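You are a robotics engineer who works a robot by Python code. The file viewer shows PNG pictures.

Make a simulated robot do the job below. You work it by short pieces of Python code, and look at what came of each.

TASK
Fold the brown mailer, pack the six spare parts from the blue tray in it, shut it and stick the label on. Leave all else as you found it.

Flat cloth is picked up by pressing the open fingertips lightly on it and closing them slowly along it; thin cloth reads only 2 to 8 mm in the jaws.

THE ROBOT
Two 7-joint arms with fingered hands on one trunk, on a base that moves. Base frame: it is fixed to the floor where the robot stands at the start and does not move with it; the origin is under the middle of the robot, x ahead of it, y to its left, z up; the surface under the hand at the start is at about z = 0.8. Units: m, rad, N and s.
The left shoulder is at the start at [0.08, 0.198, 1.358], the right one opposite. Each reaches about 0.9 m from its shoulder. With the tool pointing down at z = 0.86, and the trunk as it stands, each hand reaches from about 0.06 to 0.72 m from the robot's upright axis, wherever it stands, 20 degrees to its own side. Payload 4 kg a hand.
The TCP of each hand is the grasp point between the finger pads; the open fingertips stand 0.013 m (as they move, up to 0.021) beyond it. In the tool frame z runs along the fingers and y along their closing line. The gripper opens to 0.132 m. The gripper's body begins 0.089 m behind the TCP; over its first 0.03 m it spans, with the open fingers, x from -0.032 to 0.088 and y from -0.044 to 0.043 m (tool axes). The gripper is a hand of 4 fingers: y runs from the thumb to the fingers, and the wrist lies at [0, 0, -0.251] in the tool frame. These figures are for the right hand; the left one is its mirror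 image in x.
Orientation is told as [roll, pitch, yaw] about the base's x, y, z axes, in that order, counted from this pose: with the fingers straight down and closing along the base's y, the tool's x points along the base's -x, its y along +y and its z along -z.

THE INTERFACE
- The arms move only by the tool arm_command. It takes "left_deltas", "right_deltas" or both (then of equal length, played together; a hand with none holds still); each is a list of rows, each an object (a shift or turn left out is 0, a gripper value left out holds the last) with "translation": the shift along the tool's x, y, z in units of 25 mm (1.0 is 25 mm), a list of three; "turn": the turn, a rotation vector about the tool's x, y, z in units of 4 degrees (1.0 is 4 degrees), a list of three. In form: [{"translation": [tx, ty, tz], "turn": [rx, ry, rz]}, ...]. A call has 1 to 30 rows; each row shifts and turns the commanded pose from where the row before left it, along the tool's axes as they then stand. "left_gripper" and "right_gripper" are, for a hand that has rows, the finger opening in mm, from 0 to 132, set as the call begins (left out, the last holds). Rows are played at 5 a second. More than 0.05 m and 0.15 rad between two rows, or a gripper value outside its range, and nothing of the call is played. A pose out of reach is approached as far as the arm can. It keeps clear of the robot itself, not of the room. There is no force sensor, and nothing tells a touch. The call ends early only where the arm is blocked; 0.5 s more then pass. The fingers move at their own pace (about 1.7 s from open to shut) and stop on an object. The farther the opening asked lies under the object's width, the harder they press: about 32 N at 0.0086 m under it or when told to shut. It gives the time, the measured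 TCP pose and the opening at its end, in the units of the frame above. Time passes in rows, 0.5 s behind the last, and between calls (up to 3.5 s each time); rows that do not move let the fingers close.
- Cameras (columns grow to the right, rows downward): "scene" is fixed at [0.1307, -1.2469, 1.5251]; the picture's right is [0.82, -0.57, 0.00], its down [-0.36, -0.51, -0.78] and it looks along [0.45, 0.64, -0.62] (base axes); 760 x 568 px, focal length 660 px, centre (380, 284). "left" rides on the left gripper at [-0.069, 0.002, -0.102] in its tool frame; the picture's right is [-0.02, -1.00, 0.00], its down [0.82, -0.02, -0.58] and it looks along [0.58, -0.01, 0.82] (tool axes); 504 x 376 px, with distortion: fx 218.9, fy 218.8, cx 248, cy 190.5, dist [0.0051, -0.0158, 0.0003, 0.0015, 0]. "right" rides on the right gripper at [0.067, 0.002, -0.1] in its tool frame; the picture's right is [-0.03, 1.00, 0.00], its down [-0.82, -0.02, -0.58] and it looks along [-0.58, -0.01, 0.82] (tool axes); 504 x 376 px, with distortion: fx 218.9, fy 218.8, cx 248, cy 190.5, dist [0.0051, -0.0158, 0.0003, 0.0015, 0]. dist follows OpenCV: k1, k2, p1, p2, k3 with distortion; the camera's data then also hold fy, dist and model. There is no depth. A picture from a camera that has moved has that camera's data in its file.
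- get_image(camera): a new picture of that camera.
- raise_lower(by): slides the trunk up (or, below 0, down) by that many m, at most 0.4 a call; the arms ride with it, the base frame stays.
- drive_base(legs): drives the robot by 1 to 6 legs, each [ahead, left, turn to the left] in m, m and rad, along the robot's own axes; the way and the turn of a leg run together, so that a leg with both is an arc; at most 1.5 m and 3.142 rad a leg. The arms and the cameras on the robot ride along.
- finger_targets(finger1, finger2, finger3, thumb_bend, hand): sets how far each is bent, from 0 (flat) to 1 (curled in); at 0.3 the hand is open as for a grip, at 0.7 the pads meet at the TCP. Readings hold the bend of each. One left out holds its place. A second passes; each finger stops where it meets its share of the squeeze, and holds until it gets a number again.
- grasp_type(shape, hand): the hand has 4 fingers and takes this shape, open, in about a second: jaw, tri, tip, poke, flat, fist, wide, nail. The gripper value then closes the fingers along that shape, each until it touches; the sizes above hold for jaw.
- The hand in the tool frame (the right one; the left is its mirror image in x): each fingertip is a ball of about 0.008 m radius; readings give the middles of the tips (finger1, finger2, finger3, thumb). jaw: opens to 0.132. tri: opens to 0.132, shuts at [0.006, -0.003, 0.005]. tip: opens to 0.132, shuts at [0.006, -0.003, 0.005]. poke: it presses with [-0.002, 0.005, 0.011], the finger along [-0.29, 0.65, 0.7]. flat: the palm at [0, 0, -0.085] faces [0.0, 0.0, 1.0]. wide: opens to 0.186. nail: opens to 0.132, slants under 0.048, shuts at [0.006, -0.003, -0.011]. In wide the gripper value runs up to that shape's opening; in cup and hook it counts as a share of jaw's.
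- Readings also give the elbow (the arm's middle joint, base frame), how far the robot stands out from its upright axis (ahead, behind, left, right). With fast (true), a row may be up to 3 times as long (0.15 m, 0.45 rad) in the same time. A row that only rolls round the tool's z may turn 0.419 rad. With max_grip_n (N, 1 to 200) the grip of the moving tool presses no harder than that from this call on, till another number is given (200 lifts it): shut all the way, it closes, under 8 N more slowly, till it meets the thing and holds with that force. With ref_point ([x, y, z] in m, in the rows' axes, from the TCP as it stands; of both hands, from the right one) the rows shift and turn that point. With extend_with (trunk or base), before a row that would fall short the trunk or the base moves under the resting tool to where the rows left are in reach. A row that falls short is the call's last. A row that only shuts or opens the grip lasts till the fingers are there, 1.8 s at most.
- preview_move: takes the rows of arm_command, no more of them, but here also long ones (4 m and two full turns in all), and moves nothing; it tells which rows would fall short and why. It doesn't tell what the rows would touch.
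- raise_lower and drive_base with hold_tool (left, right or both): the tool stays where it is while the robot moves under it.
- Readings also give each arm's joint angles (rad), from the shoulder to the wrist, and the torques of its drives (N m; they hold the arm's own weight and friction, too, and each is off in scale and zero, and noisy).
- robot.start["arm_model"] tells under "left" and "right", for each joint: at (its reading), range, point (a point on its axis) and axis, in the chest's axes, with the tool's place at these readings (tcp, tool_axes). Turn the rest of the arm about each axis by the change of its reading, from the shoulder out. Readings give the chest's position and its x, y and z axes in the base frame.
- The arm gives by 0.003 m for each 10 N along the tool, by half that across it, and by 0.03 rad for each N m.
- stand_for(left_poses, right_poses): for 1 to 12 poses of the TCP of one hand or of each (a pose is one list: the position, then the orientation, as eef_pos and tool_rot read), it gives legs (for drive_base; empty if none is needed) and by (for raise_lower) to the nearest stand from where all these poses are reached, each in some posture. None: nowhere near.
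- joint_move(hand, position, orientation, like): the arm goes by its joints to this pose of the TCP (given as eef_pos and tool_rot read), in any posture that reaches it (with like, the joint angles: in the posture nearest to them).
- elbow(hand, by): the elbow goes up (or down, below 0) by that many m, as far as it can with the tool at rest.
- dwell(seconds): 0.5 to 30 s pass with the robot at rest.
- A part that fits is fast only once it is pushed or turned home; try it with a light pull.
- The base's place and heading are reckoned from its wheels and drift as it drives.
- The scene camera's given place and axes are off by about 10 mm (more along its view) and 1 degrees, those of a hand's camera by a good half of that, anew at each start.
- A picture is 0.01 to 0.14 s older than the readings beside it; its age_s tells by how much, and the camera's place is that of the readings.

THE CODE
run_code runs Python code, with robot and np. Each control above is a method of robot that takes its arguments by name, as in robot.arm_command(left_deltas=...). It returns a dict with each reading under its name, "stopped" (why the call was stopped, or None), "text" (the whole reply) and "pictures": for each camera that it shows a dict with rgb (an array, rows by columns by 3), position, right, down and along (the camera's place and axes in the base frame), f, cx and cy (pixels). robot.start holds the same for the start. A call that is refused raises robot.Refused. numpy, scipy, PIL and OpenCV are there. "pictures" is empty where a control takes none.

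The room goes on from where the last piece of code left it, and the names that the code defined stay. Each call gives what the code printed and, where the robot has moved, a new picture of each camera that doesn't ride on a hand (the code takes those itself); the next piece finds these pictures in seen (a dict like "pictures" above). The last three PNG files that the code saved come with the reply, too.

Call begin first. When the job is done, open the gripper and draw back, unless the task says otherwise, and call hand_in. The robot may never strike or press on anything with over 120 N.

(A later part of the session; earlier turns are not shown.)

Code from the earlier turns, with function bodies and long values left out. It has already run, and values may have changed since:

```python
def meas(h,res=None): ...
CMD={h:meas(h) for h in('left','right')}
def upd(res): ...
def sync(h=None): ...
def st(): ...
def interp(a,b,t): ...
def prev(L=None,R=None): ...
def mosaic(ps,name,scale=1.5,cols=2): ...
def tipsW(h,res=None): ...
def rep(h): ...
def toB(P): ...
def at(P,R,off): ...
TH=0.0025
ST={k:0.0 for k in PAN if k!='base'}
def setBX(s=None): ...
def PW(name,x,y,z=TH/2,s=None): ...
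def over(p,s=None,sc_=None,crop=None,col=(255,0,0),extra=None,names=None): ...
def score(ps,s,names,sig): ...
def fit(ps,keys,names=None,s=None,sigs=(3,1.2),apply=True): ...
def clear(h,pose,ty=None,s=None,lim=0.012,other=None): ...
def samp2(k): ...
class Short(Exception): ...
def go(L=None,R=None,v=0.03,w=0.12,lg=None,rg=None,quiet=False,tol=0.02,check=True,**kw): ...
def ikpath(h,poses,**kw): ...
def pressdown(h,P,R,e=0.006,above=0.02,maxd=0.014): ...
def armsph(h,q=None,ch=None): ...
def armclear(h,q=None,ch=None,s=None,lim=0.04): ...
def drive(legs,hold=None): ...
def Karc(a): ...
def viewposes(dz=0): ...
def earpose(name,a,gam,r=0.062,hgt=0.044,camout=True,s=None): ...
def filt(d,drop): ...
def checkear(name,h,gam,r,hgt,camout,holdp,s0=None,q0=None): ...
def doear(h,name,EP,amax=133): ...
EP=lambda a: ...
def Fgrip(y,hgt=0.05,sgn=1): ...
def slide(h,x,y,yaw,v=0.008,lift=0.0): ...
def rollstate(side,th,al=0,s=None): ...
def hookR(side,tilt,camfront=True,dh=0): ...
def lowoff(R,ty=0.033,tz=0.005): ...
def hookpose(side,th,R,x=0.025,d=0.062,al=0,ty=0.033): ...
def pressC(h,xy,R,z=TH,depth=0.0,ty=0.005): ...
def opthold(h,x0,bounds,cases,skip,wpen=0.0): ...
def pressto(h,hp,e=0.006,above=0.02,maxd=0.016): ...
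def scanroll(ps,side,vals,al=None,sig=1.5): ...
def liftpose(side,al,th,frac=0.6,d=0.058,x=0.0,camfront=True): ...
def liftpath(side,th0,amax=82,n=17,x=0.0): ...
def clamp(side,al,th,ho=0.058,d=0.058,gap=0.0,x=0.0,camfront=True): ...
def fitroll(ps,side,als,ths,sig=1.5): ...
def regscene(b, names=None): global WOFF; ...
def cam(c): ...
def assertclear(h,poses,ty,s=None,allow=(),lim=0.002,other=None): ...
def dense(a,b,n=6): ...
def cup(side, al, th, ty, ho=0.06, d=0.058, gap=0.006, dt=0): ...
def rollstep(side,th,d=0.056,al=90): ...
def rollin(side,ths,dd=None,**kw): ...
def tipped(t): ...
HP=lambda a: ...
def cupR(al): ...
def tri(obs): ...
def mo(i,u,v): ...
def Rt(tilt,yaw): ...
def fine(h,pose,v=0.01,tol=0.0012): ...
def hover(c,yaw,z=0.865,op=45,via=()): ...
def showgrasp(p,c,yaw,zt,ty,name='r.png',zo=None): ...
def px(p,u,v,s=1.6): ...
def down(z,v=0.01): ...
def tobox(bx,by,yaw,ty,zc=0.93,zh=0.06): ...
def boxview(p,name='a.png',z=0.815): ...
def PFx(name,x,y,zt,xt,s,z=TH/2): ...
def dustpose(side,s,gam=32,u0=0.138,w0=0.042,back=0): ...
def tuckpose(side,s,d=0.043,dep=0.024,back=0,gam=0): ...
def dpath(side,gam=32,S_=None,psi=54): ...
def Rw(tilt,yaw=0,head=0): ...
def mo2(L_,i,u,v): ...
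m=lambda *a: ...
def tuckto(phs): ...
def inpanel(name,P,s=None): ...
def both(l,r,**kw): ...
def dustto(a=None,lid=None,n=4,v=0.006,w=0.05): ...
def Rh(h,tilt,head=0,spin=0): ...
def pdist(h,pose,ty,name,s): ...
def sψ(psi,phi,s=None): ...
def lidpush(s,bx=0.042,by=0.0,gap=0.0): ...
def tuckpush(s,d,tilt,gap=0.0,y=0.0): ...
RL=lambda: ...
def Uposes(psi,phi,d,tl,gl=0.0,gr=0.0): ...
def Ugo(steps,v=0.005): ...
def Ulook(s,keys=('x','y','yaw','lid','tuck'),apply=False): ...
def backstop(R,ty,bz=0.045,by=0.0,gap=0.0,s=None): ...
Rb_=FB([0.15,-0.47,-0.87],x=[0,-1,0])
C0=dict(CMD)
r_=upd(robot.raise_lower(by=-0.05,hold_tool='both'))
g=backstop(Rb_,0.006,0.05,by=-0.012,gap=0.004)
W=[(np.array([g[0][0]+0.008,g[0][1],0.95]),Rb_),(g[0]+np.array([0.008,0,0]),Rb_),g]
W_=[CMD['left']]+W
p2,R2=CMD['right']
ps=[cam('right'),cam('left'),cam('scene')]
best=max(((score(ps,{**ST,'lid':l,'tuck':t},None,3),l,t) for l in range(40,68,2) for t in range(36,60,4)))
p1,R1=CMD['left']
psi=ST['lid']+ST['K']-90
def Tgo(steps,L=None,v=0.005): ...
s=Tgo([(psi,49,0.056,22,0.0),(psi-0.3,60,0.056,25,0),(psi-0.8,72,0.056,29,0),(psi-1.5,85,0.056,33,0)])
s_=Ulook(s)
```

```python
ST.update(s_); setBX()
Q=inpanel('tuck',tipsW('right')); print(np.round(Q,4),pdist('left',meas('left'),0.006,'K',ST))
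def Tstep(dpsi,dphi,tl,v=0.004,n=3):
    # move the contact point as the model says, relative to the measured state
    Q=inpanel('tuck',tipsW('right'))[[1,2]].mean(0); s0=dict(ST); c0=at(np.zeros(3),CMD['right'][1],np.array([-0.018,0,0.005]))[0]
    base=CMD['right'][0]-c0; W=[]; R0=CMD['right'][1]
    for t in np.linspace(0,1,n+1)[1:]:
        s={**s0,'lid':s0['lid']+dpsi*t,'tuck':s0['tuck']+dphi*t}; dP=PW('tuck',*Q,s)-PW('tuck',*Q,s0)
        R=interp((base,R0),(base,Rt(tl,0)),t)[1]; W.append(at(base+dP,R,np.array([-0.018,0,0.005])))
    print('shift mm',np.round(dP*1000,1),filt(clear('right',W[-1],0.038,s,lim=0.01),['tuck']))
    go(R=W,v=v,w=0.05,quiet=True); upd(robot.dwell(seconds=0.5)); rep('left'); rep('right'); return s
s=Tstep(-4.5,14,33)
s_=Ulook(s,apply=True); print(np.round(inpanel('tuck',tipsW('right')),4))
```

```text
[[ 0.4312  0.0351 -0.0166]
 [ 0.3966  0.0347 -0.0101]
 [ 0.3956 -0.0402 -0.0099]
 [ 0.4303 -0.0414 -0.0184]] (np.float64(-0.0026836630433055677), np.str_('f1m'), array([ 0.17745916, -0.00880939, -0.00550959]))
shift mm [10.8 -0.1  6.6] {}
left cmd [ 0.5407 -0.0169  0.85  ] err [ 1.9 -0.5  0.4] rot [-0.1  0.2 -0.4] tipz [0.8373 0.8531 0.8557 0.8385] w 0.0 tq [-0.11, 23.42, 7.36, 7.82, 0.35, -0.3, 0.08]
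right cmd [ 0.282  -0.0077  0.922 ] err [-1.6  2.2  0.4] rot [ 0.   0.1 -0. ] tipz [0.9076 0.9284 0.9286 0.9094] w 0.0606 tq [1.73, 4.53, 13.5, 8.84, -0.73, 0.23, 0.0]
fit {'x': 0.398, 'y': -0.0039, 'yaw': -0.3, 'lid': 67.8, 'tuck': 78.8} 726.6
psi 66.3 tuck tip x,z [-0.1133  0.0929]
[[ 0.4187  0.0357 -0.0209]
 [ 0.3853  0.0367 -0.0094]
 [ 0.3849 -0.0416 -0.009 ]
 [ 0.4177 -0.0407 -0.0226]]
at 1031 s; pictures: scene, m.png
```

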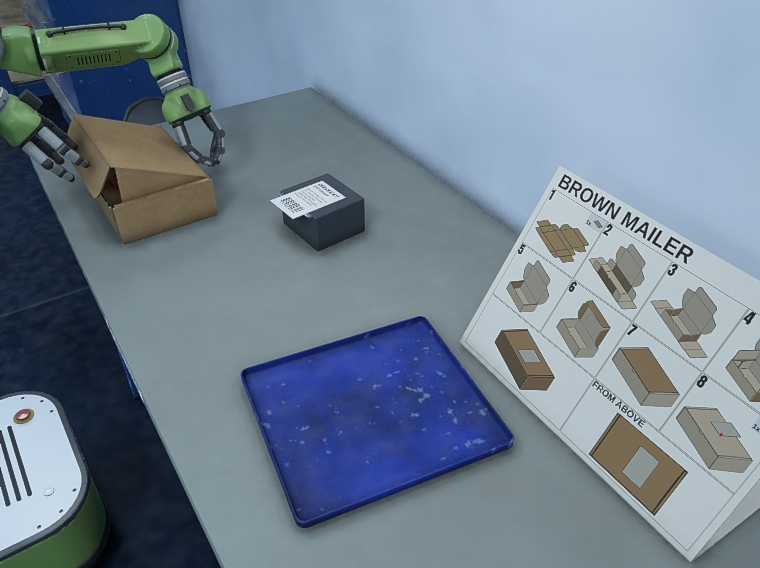

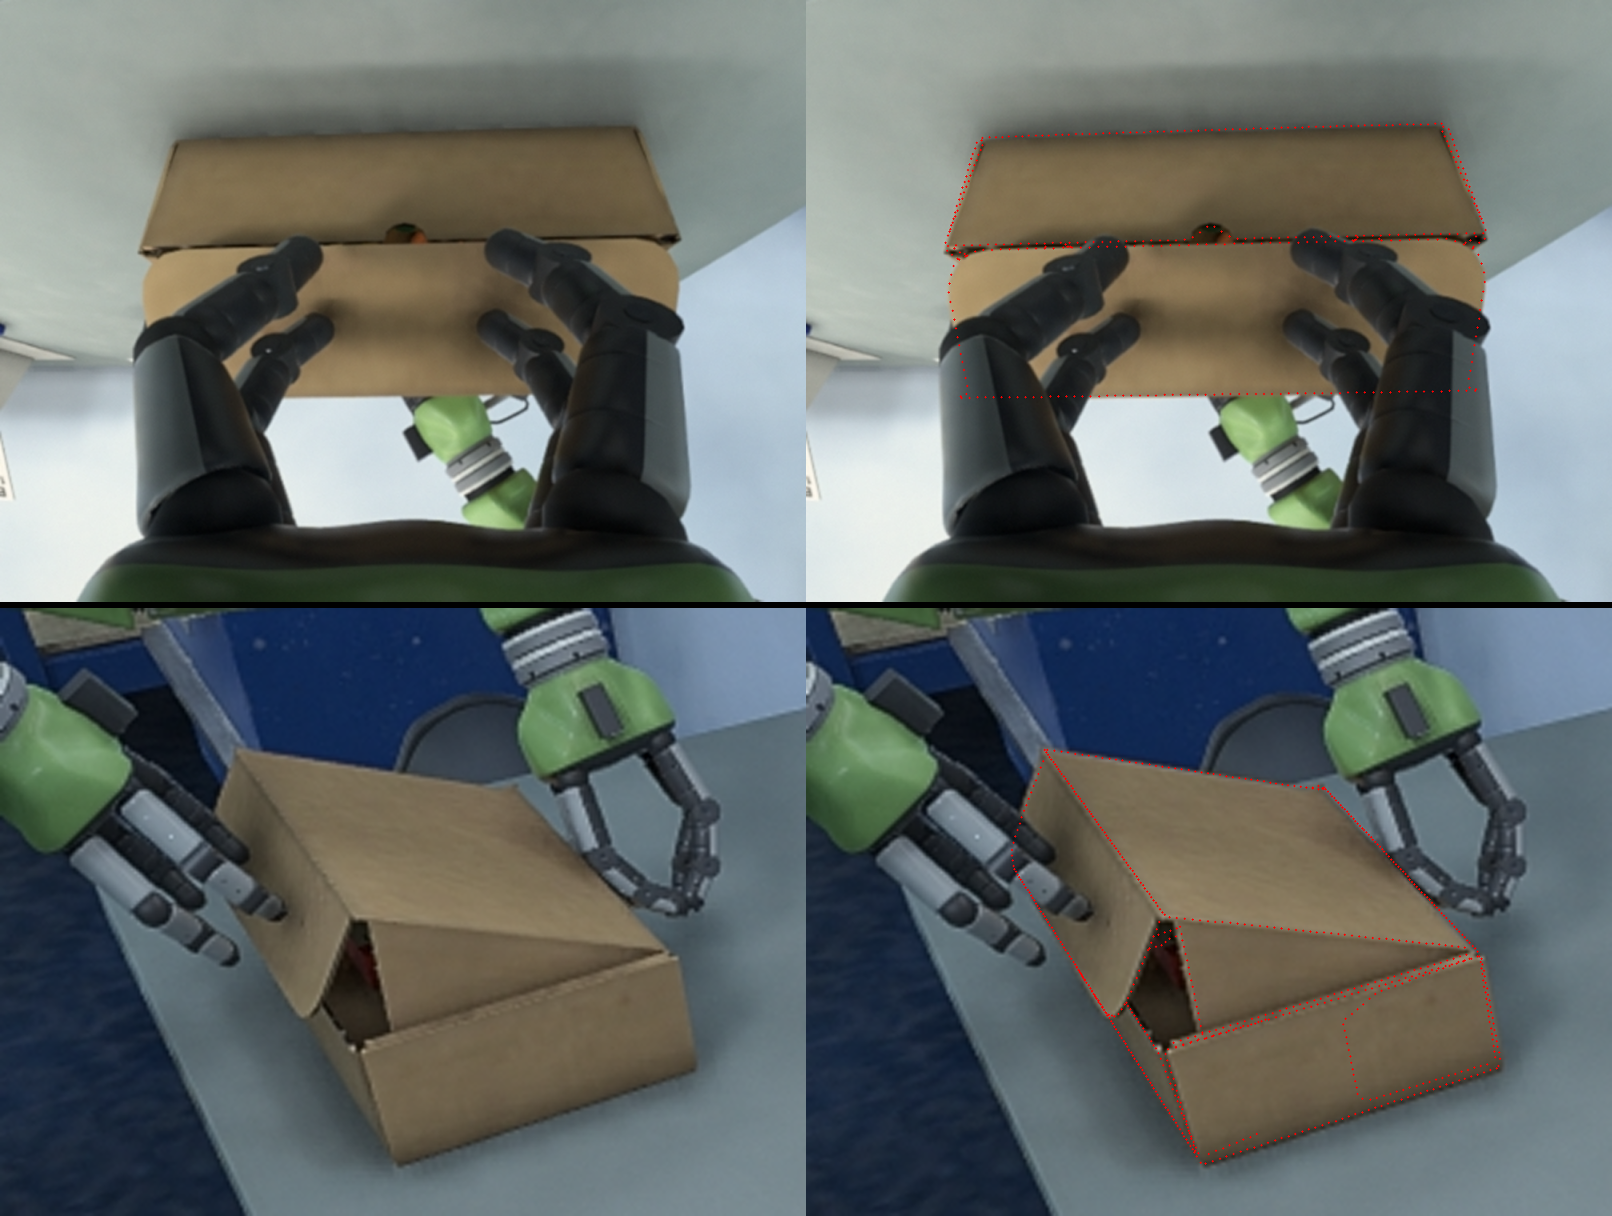

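```python
s=Tstep(-2.0,12,33)
s_=Ulook(s,apply=True); print(np.round(inpanel('tuck',tipsW('right')),4))
```

```text
shift mm [ 7.1 -0.   1. ] {}
left cmd [ 0.5407 -0.0169  0.85  ] err [ 2.  -0.4  0.5] rot [-0.1  0.2 -0.4] tipz [0.8374 0.8532 0.8558 0.8386] w 0.0 tq [0.1, 22.89, 7.52, 8.25, 0.37, -0.39, 0.09]
right cmd [ 0.2891 -0.0078  0.923 ] err [-1.   0.5 -0. ] rot [ 0.   0.1 -0.1] tipz [0.9082 0.9291 0.9285 0.91  ] w 0.0605 tq [1.89, 4.98, 13.53, 8.46, -0.99, -0.1, 0.03]
fit {'x': 0.3982, 'y': -0.004, 'yaw': -0.2, 'lid': 66.7, 'tuck': 91.0} 784.1
psi 65.2 tuck tip x,z [-0.0998  0.0892]
[[ 0.4132  0.0343 -0.0272]
 [ 0.3826  0.0352 -0.0095]
 [ 0.3833 -0.0418 -0.0095]
 [ 0.4119 -0.0422 -0.0286]]
at 1033 s; pictures: scene, m.png
```

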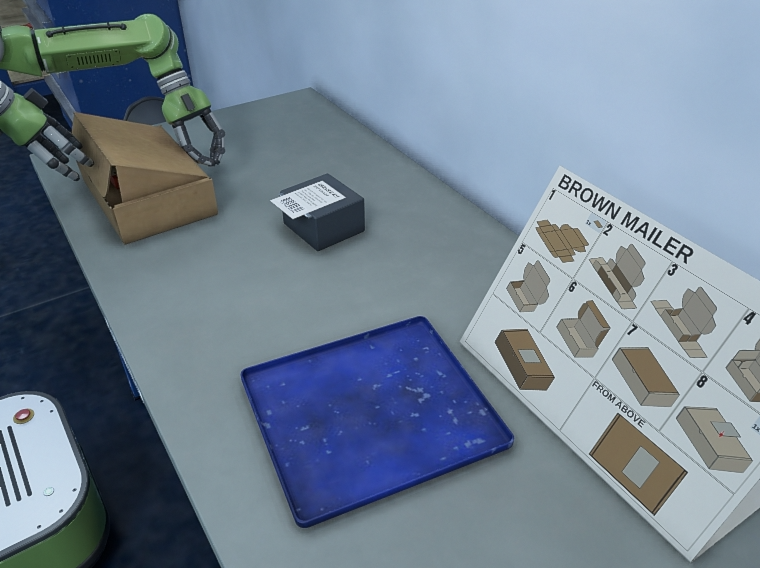

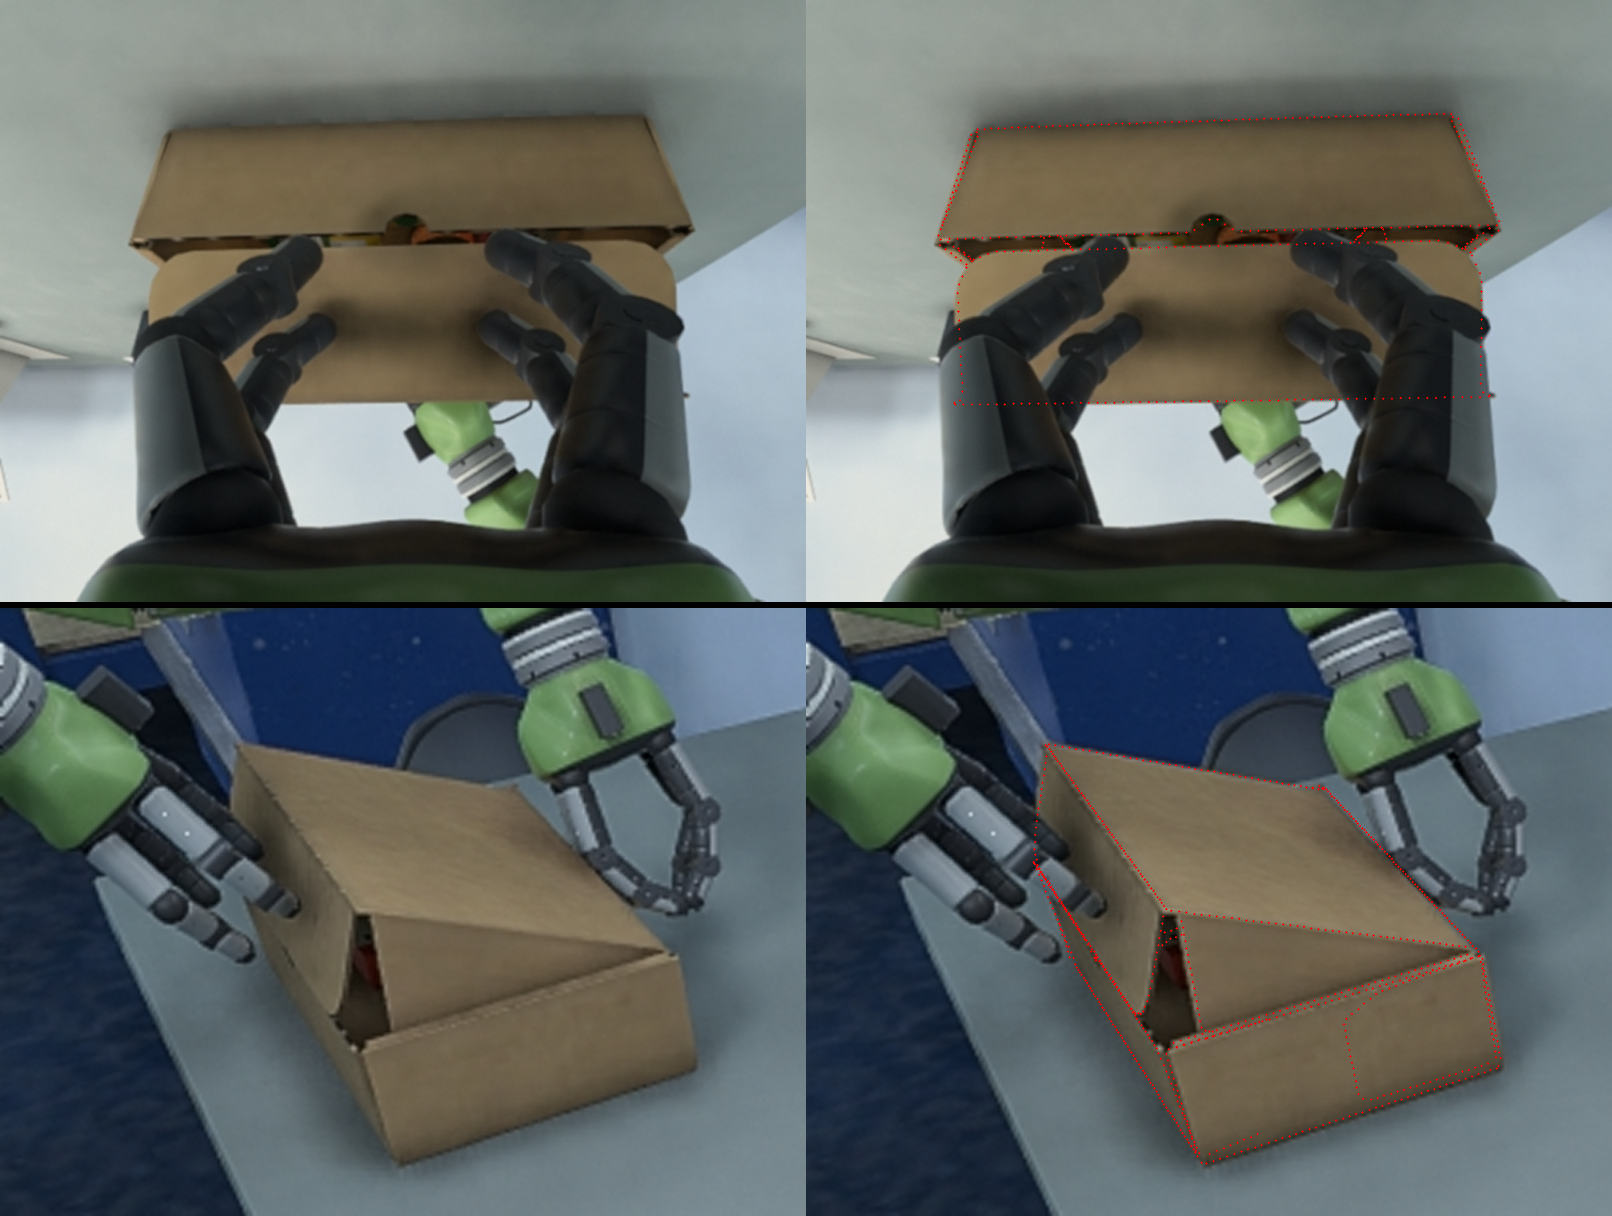

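```python
s=Tstep(0.3,10.5,33)
s_=Ulook(s,apply=True); print(np.round(inpanel('tuck',tipsW('right')),4)); print('F top inner',toB(PW('F',-0.17,0.05,TH)))
```

```text
shift mm [ 4.9 -0.  -4.8] {}
left cmd [ 0.5407 -0.0169  0.85  ] err [ 2.1 -0.4  0.5] rot [-0.1  0.2 -0.4] tipz [0.8374 0.8532 0.8558 0.8386] w 0.0 tq [0.08, 22.99, 7.55, 8.25, 0.35, -0.49, 0.09]
right cmd [ 0.2941 -0.0078  0.9182] err [-1.6  1.5 -0. ] rot [ 0.1  0.1 -0. ] tipz [0.9035 0.9234 0.9241 0.9051] w 0.0601 tq [2.14, 4.71, 13.17, 8.14, -1.05, -0.28, 0.06]
fit {'x': 0.3989, 'y': -0.0027, 'yaw': -0.4, 'lid': 67.0, 'tuck': 97.6} 792.2
psi 65.5 tuck tip x,z [-0.0921  0.0853]
[[ 0.412   0.0334 -0.0297]
 [ 0.3847  0.0327 -0.0083]
 [ 0.3838 -0.0424 -0.0081]
 [ 0.4105 -0.0431 -0.0306]]
F top inner [-0.09572893  0.05        0.07964597]
at 1034 s; pictures: scene, m.png
```

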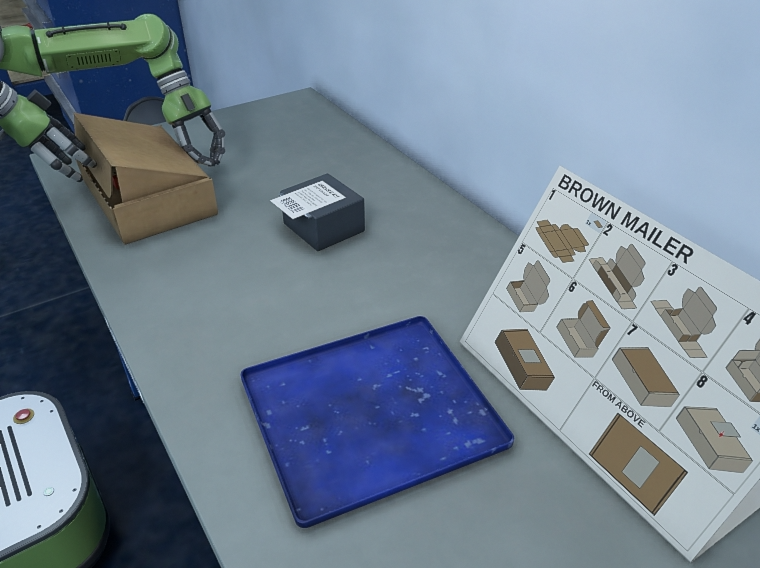

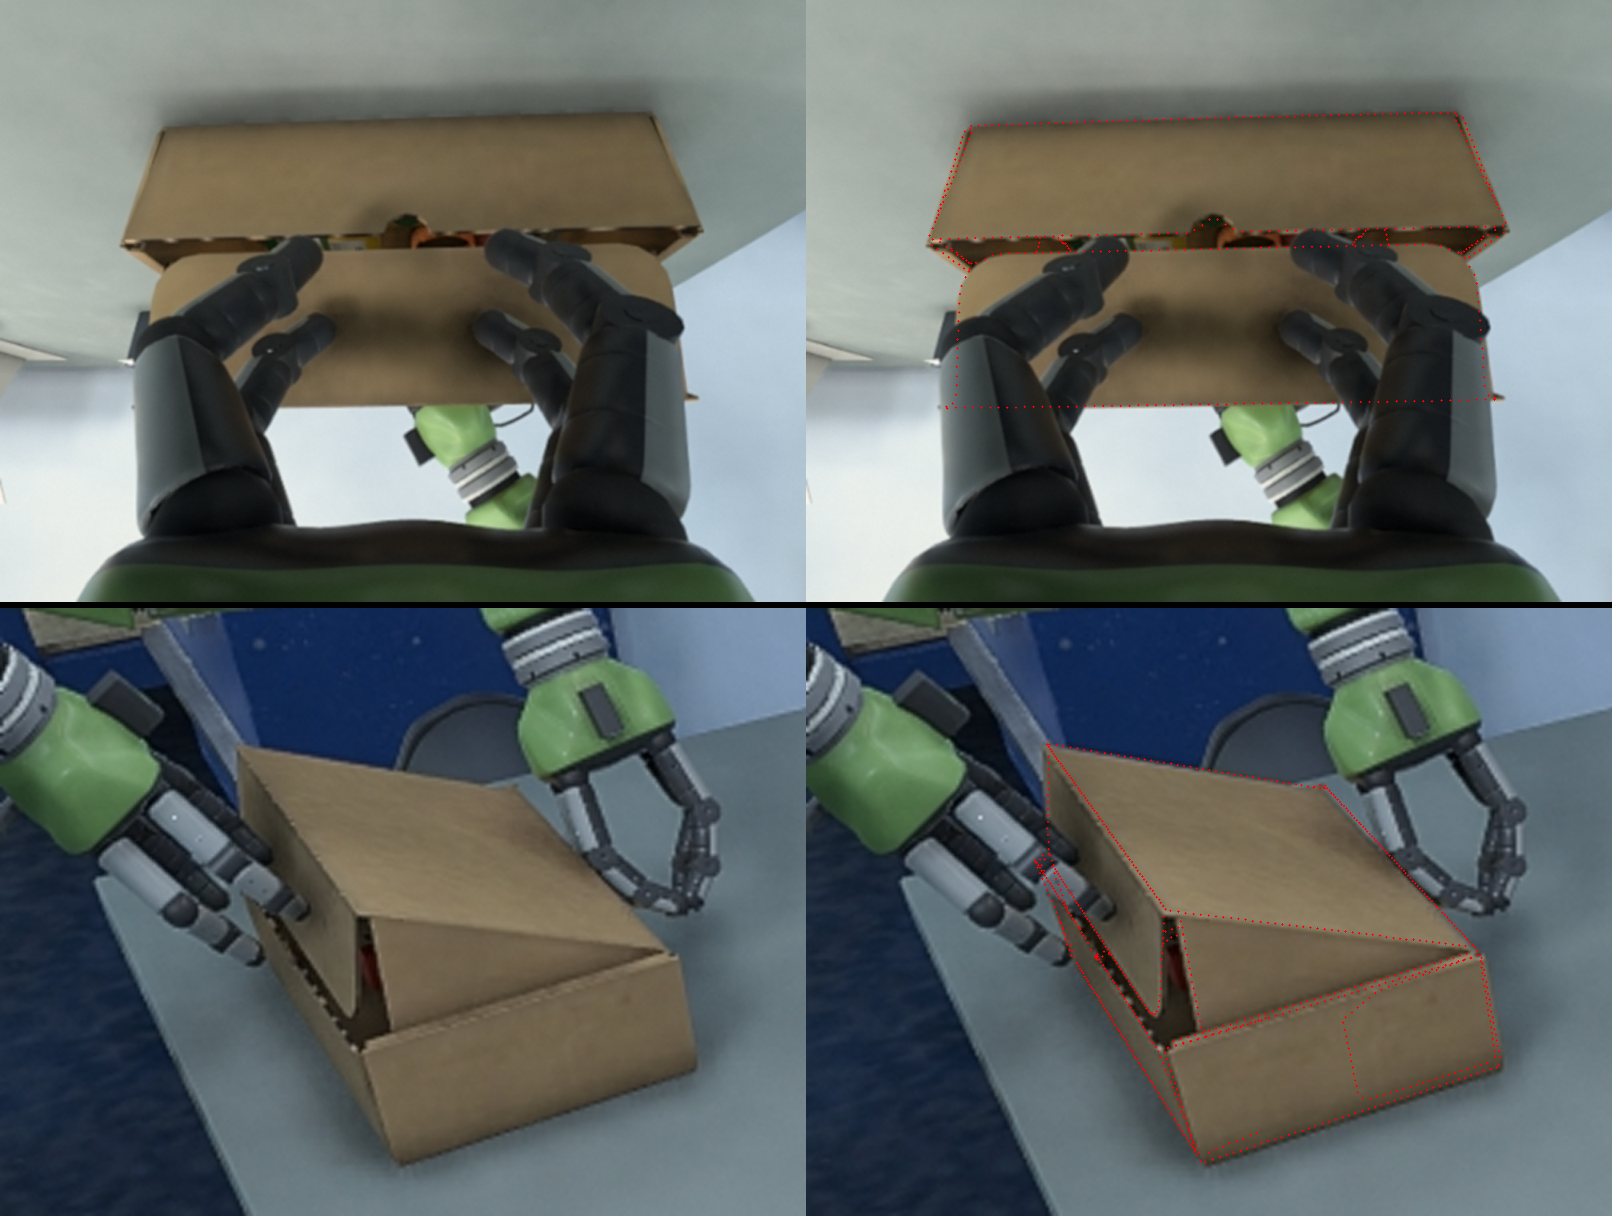

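```python
s=Tstep(1.0,4.5,33)
s_=Ulook(s,apply=True); print(np.round(inpanel('tuck',tipsW('right')),4))
s=Tstep(4.5,0,33)
s_=Ulook(s,apply=True); print(np.round(inpanel('tuck',tipsW('right')),4))
```

```text
shift mm [ 1.7 -0.  -4.6] {}
left cmd [ 0.5407 -0.0169  0.85  ] err [ 2.1 -0.4  0.5] rot [-0.1  0.2 -0.4] tipz [0.8374 0.8532 0.8558 0.8386] w 0.0 tq [0.38, 22.58, 7.42, 8.26, 0.36, -0.41, 0.05]
right cmd [ 0.2958 -0.0078  0.9137] err [-0.6  0.4 -0.1] rot [0.1 0.1 0.2] tipz [0.8988 0.9188 0.9191 0.9006] w 0.0599 tq [2.1, 4.47, 13.16, 8.77, -0.73, 0.07, 0.01]
fit {'x': 0.399, 'y': -0.0029, 'yaw': -0.5, 'lid': 68.4, 'tuck': 105.1} 787.0
psi 67.0 tuck tip x,z [-0.0829  0.0784]
[[ 0.4062  0.0325 -0.0346]
 [ 0.3825  0.0317 -0.0092]
 [ 0.3821 -0.0437 -0.009 ]
 [ 0.4045 -0.044  -0.0351]]
shift mm [ -2.5   0.  -14.2] {}
left cmd [ 0.5407 -0.0169  0.85  ] err [ 2.1 -0.4  0.4] rot [-0.1  0.2 -0.4] tipz [0.8373 0.8531 0.8557 0.8385] w 0.0 tq [-0.06, 23.81, 7.22, 8.17, 0.41, -0.25, 0.08]
right cmd [ 0.2933 -0.0077  0.8994] err [-1.4 -0.6  1.6] rot [0.2 0.2 0.2] tipz [0.8863 0.9069 0.9064 0.8879] w 0.0607 tq [0.52, 4.83, 13.45, 8.57, -0.52, 0.09, 0.04]
fit {'x': 0.399, 'y': -0.0033, 'yaw': -0.1, 'lid': 70.8, 'tuck': 112.3} 690.0
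psi 69.3 tuck tip x,z [-0.0736  0.0707]
[[ 0.4052  0.0328 -0.0441]
 [ 0.3854  0.0335 -0.0147]
 [ 0.3859 -0.0436 -0.0154]
 [ 0.4035 -0.0437 -0.045 ]]
at 1038 s; pictures: scene, m.png
```

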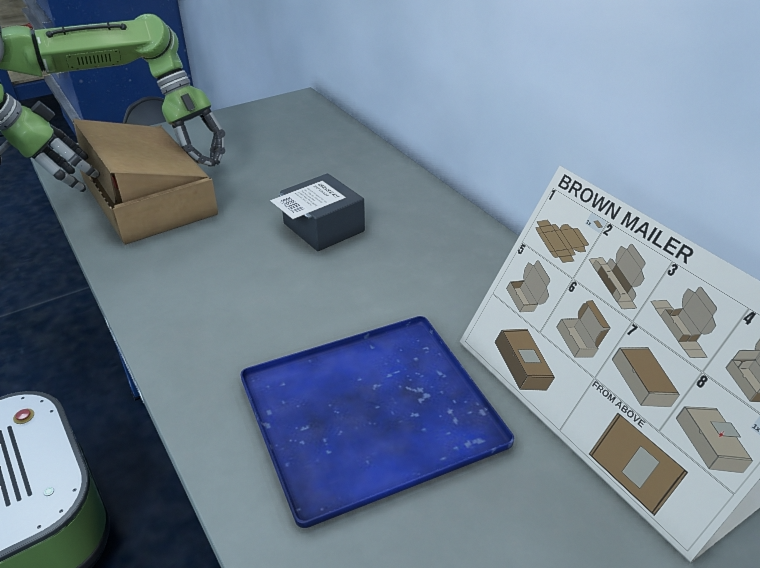

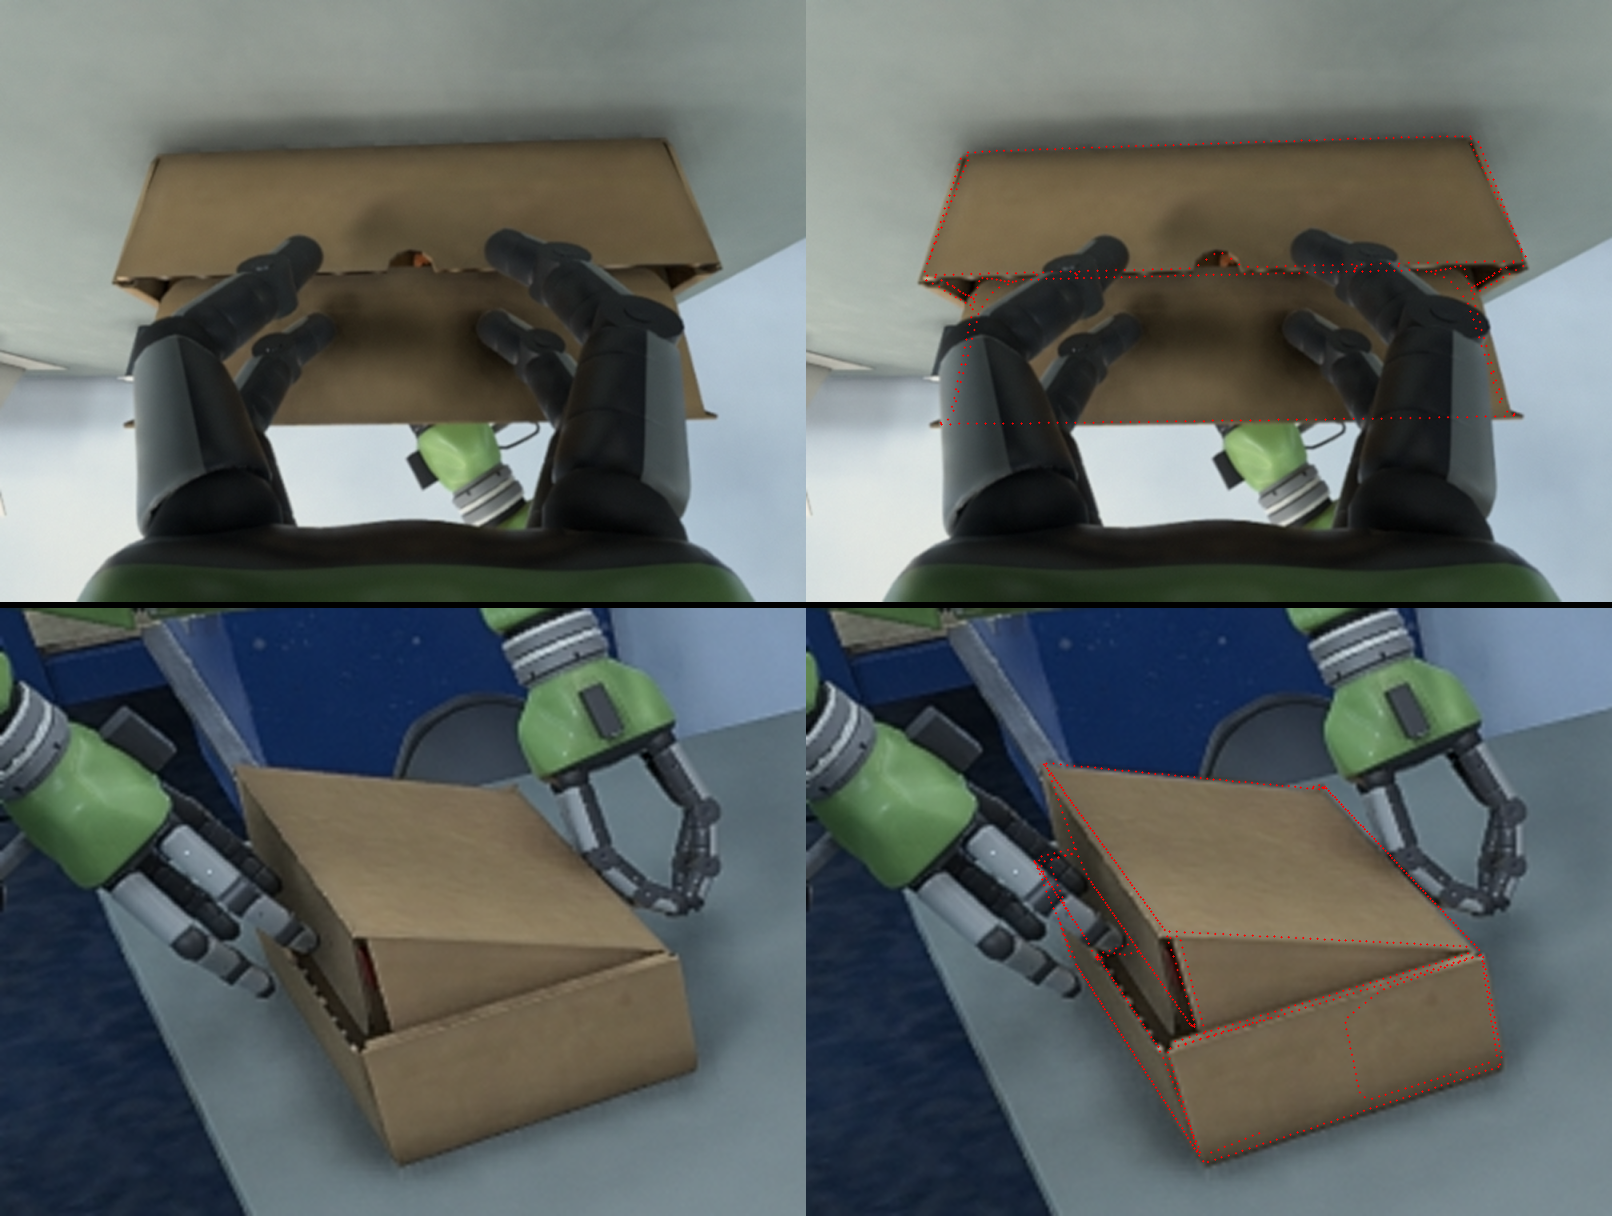

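```python
ST['tuck']=103
s=Tstep(3.5,-1,33)
p2,R2=CMD['right']
go(R=(p2+np.array([-0.02,0,0.0]),R2),v=0.004,quiet=True); upd(robot.dwell(seconds=1.0))
s={**ST,'lid':ST['lid']+2,'tuck':93}
s_=Ulook(s,keys=('x','y','yaw','lid'),apply=True)
```

```text
shift mm [ -2.   0. -11.] {'F': 'f1T 7'}
left cmd [ 0.5407 -0.0169  0.85  ] err [ 2.1 -0.4  0.4] rot [-0.1  0.2 -0.5] tipz [0.8373 0.853  0.8557 0.8385] w 0.0 tq [0.14, 23.79, 7.32, 7.92, 0.44, -0.26, 0.0]
right cmd [ 0.2913 -0.0079  0.8884] err [-1.1  0.1  2.1] rot [ 0.   0.2 -0.4] tipz [0.8757 0.8961 0.896  0.8775] w 0.0601 tq [0.55, 4.71, 13.55, 9.07, -0.53, 0.14, -0.01]
fit {'x': 0.3975, 'y': -0.0049, 'yaw': -0.2, 'lid': 71.8} 680.8
psi 70.3 tuck tip x,z [-0.0975  0.071 ]
at 1042 s; pictures: scene, m.png
```

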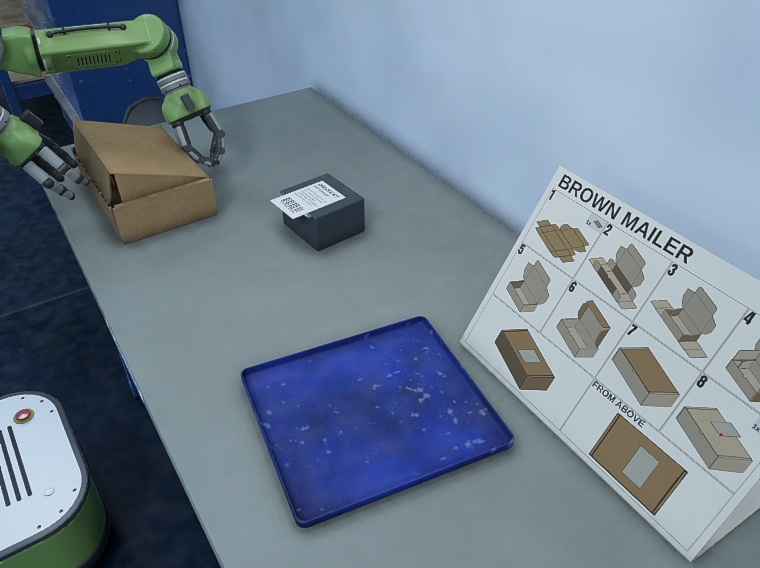

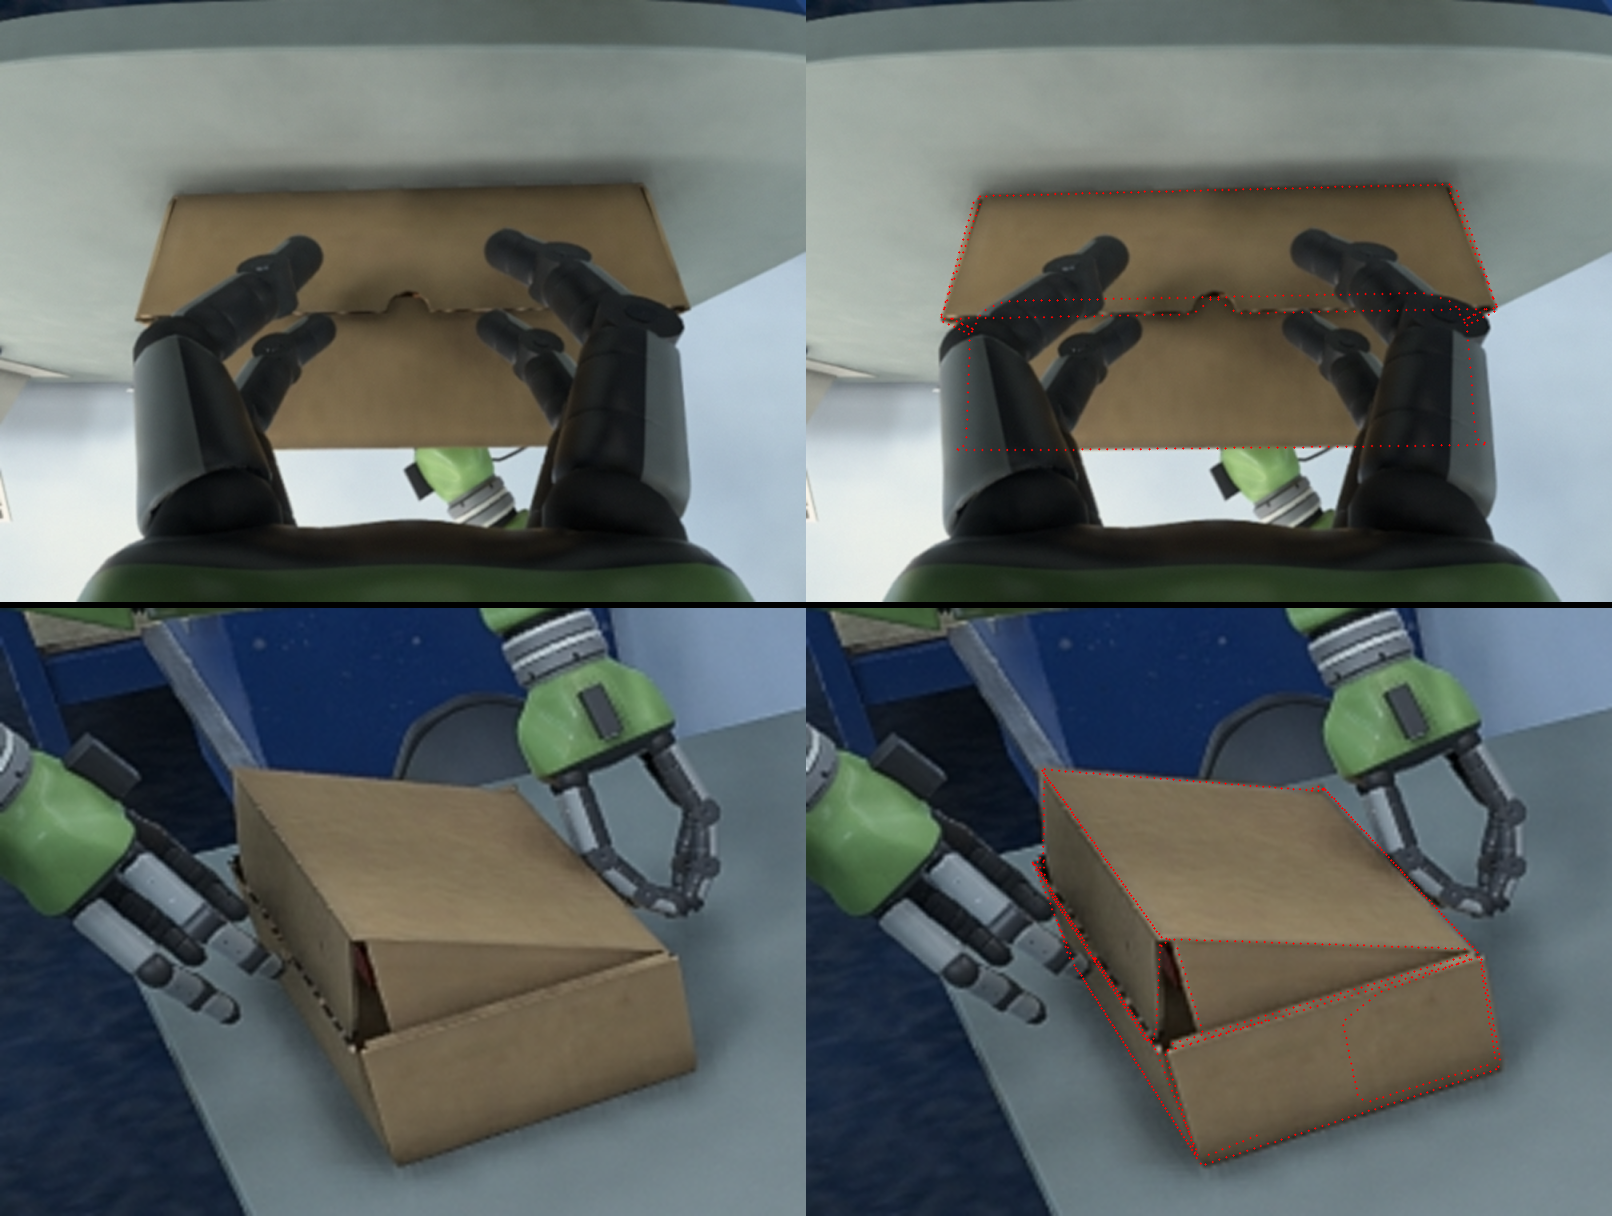

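```python
ST['tuck']=95
def lidpress(psi,gap=0.0,tl=8,u=0.158):
    s=sψ(psi,95-(psi-70)*0.3); return at(PW('lid',0.17+u,-0.002,-0.008-gap,s),Rt(tl,0),np.array([0.018,0,0.005])),s
p2,R2=CMD['right']; g,s=lidpress(70.3,0.012,tl=12)
W=[(p2+np.array([-0.005,0,0.09]),Rt(25,0)),(g[0]+np.array([0,0,0.012]),g[1]),g]
W_=[CMD['right']]+W; assertclear('right',sum([dense(W_[i],W_[i+1],7) for i in range(3)],[]),0.053,lim=0.003,other=(meas('left'),0.006))
go(R=W,v=0.015,w=0.1,rg=90,quiet=True)
go(R=[lidpress(p_,tl=t_)[0] for p_,t_ in((70,12),(74,10),(78,8),(82,6))],v=0.005,w=0.05,quiet=True); upd(robot.dwell(seconds=0.5)); rep('right')
s_=Ulook(sψ(82,91),keys=('x','y','yaw','lid'),apply=True)
```

```text
right cmd [ 0.3532 -0.0067  0.9177] err [-0.3  0.7  1.3] rot [ 0.1  0.2 -0.4] tipz [0.9116 0.9153 0.9157 0.9118] w 0.0901 tq [-0.52, 9.64, 15.33, 8.03, 0.01, -0.21, -0.05]
fit {'x': 0.3984, 'y': -0.0053, 'yaw': -0.2, 'lid': 83.6} 779.9
psi 82.1 tuck tip x,z [-0.0942  0.0325]
at 1048 s; pictures: scene, m.png
```

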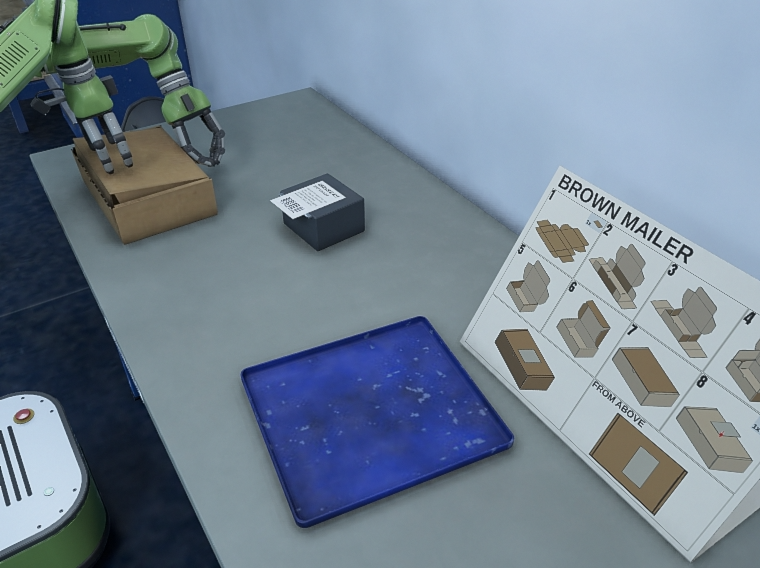

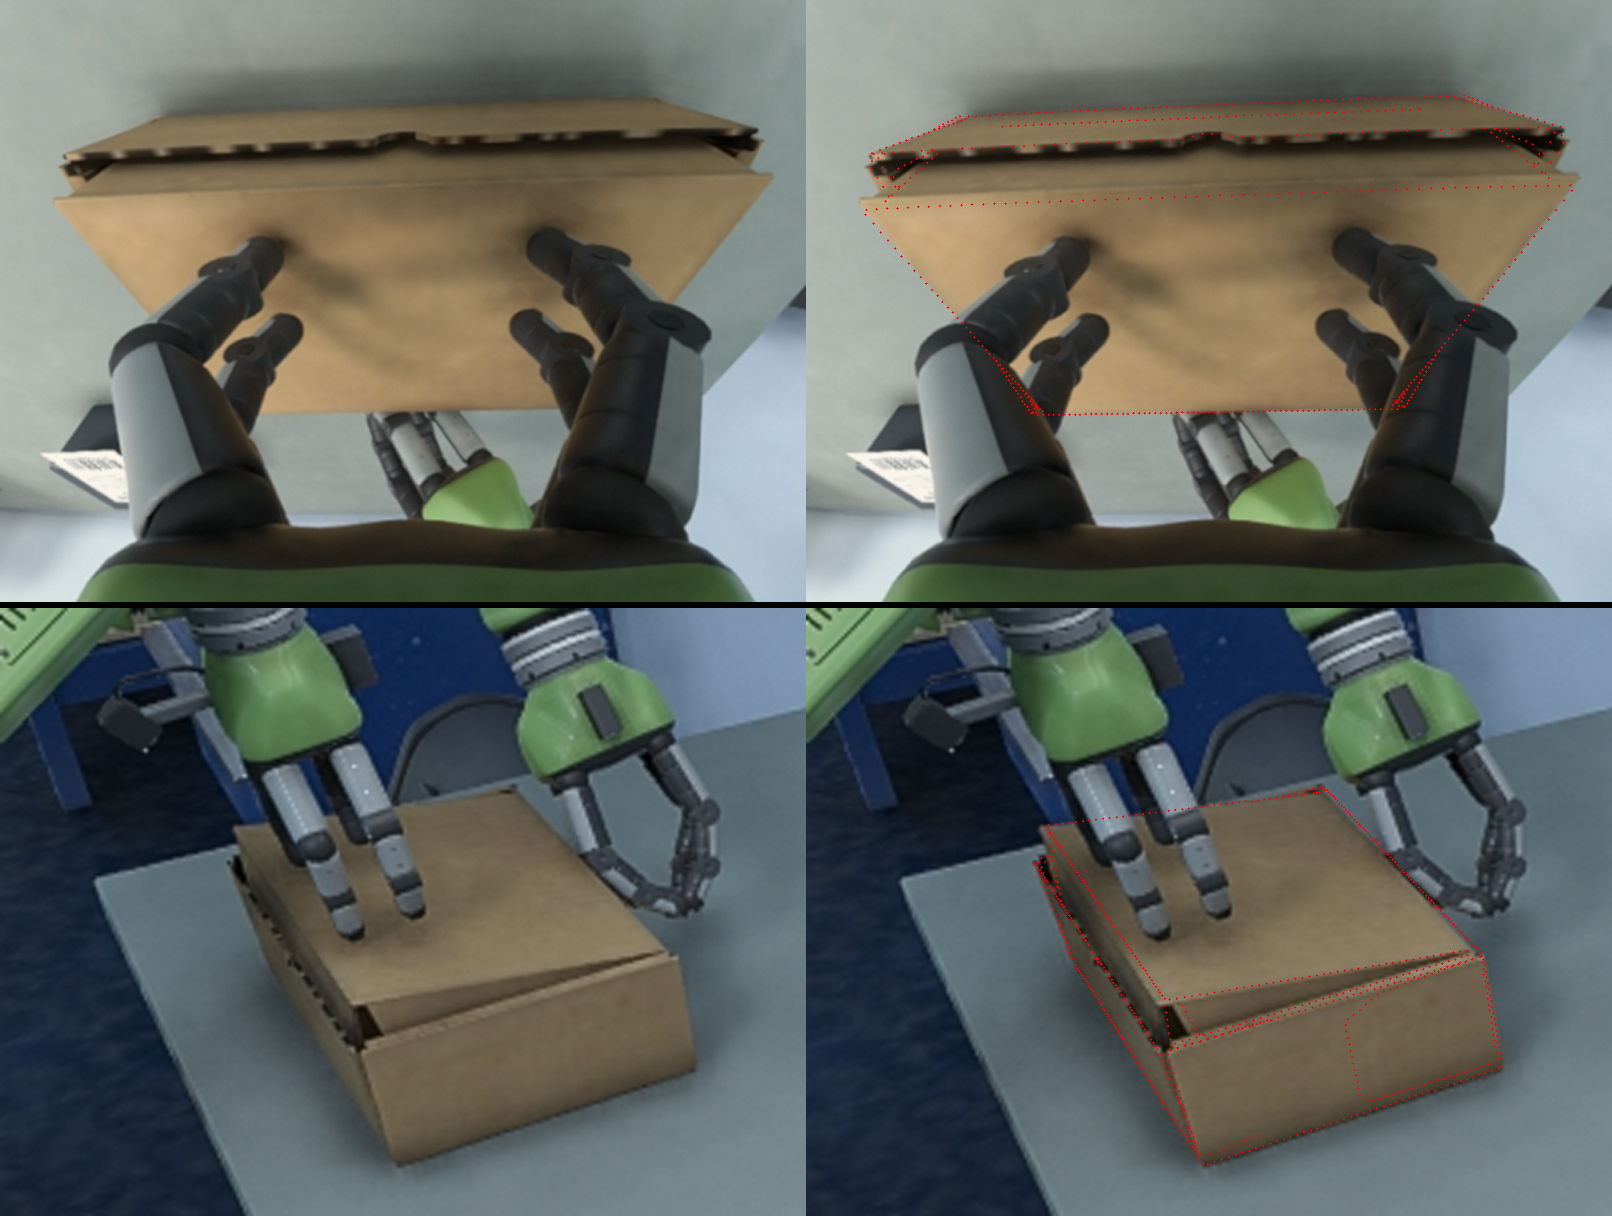

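```python
for p_ in(86,88.5,90,91):
    go(R=lidpress(p_,tl=5)[0],v=0.004,w=0.05,quiet=True); upd(robot.dwell(seconds=0.5)); print(p_); rep('right')
s_=Ulook(sψ(90.5,89),keys=('x','y','yaw','lid'),apply=False)
```

```text
86
right cmd [ 0.3525 -0.0072  0.9065] err [-2.  -0.3  0.4] rot [ 0.2 -0.1  0.1] tipz [0.8989 0.9031 0.9033 0.8998] w 0.0901 tq [-0.43, 10.65, 15.68, 8.27, -0.05, -0.07, 0.0]
88.5
right cmd [ 0.3517 -0.0072  0.8997] err [-0.2 -0.2  0.1] rot [ 0.2 -0.1  0.1] tipz [0.8936 0.896  0.8962 0.8927] w 0.0898 tq [-0.78, 10.11, 15.36, 7.84, 0.01, -0.1, -0.01]
90
right cmd [ 0.3514 -0.0072  0.8955] err [ 1.   0.3 -0.9] rot [ 0.2 -0.1  0.1] tipz [0.8866 0.8908 0.891  0.8875] w 0.0899 tq [-0.52, 10.45, 15.88, 8.4, -0.1, -0.09, -0.01]
91
right cmd [ 0.3513 -0.0072  0.8928] err [ 0.1  1.  -0.6] rot [ 0.3 -0.1  0.1] tipz [0.886  0.8885 0.8885 0.885 ] w 0.0897 tq [-0.55, 10.37, 15.12, 7.67, 0.11, 0.04, -0.04]
fit {'x': 0.3988, 'y': -0.0063, 'yaw': -0.0, 'lid': 95.0} 944.3
psi 93.5 tuck tip x,z [-0.0833 -0.0038]
at 1054 s; pictures: scene, m.png
```

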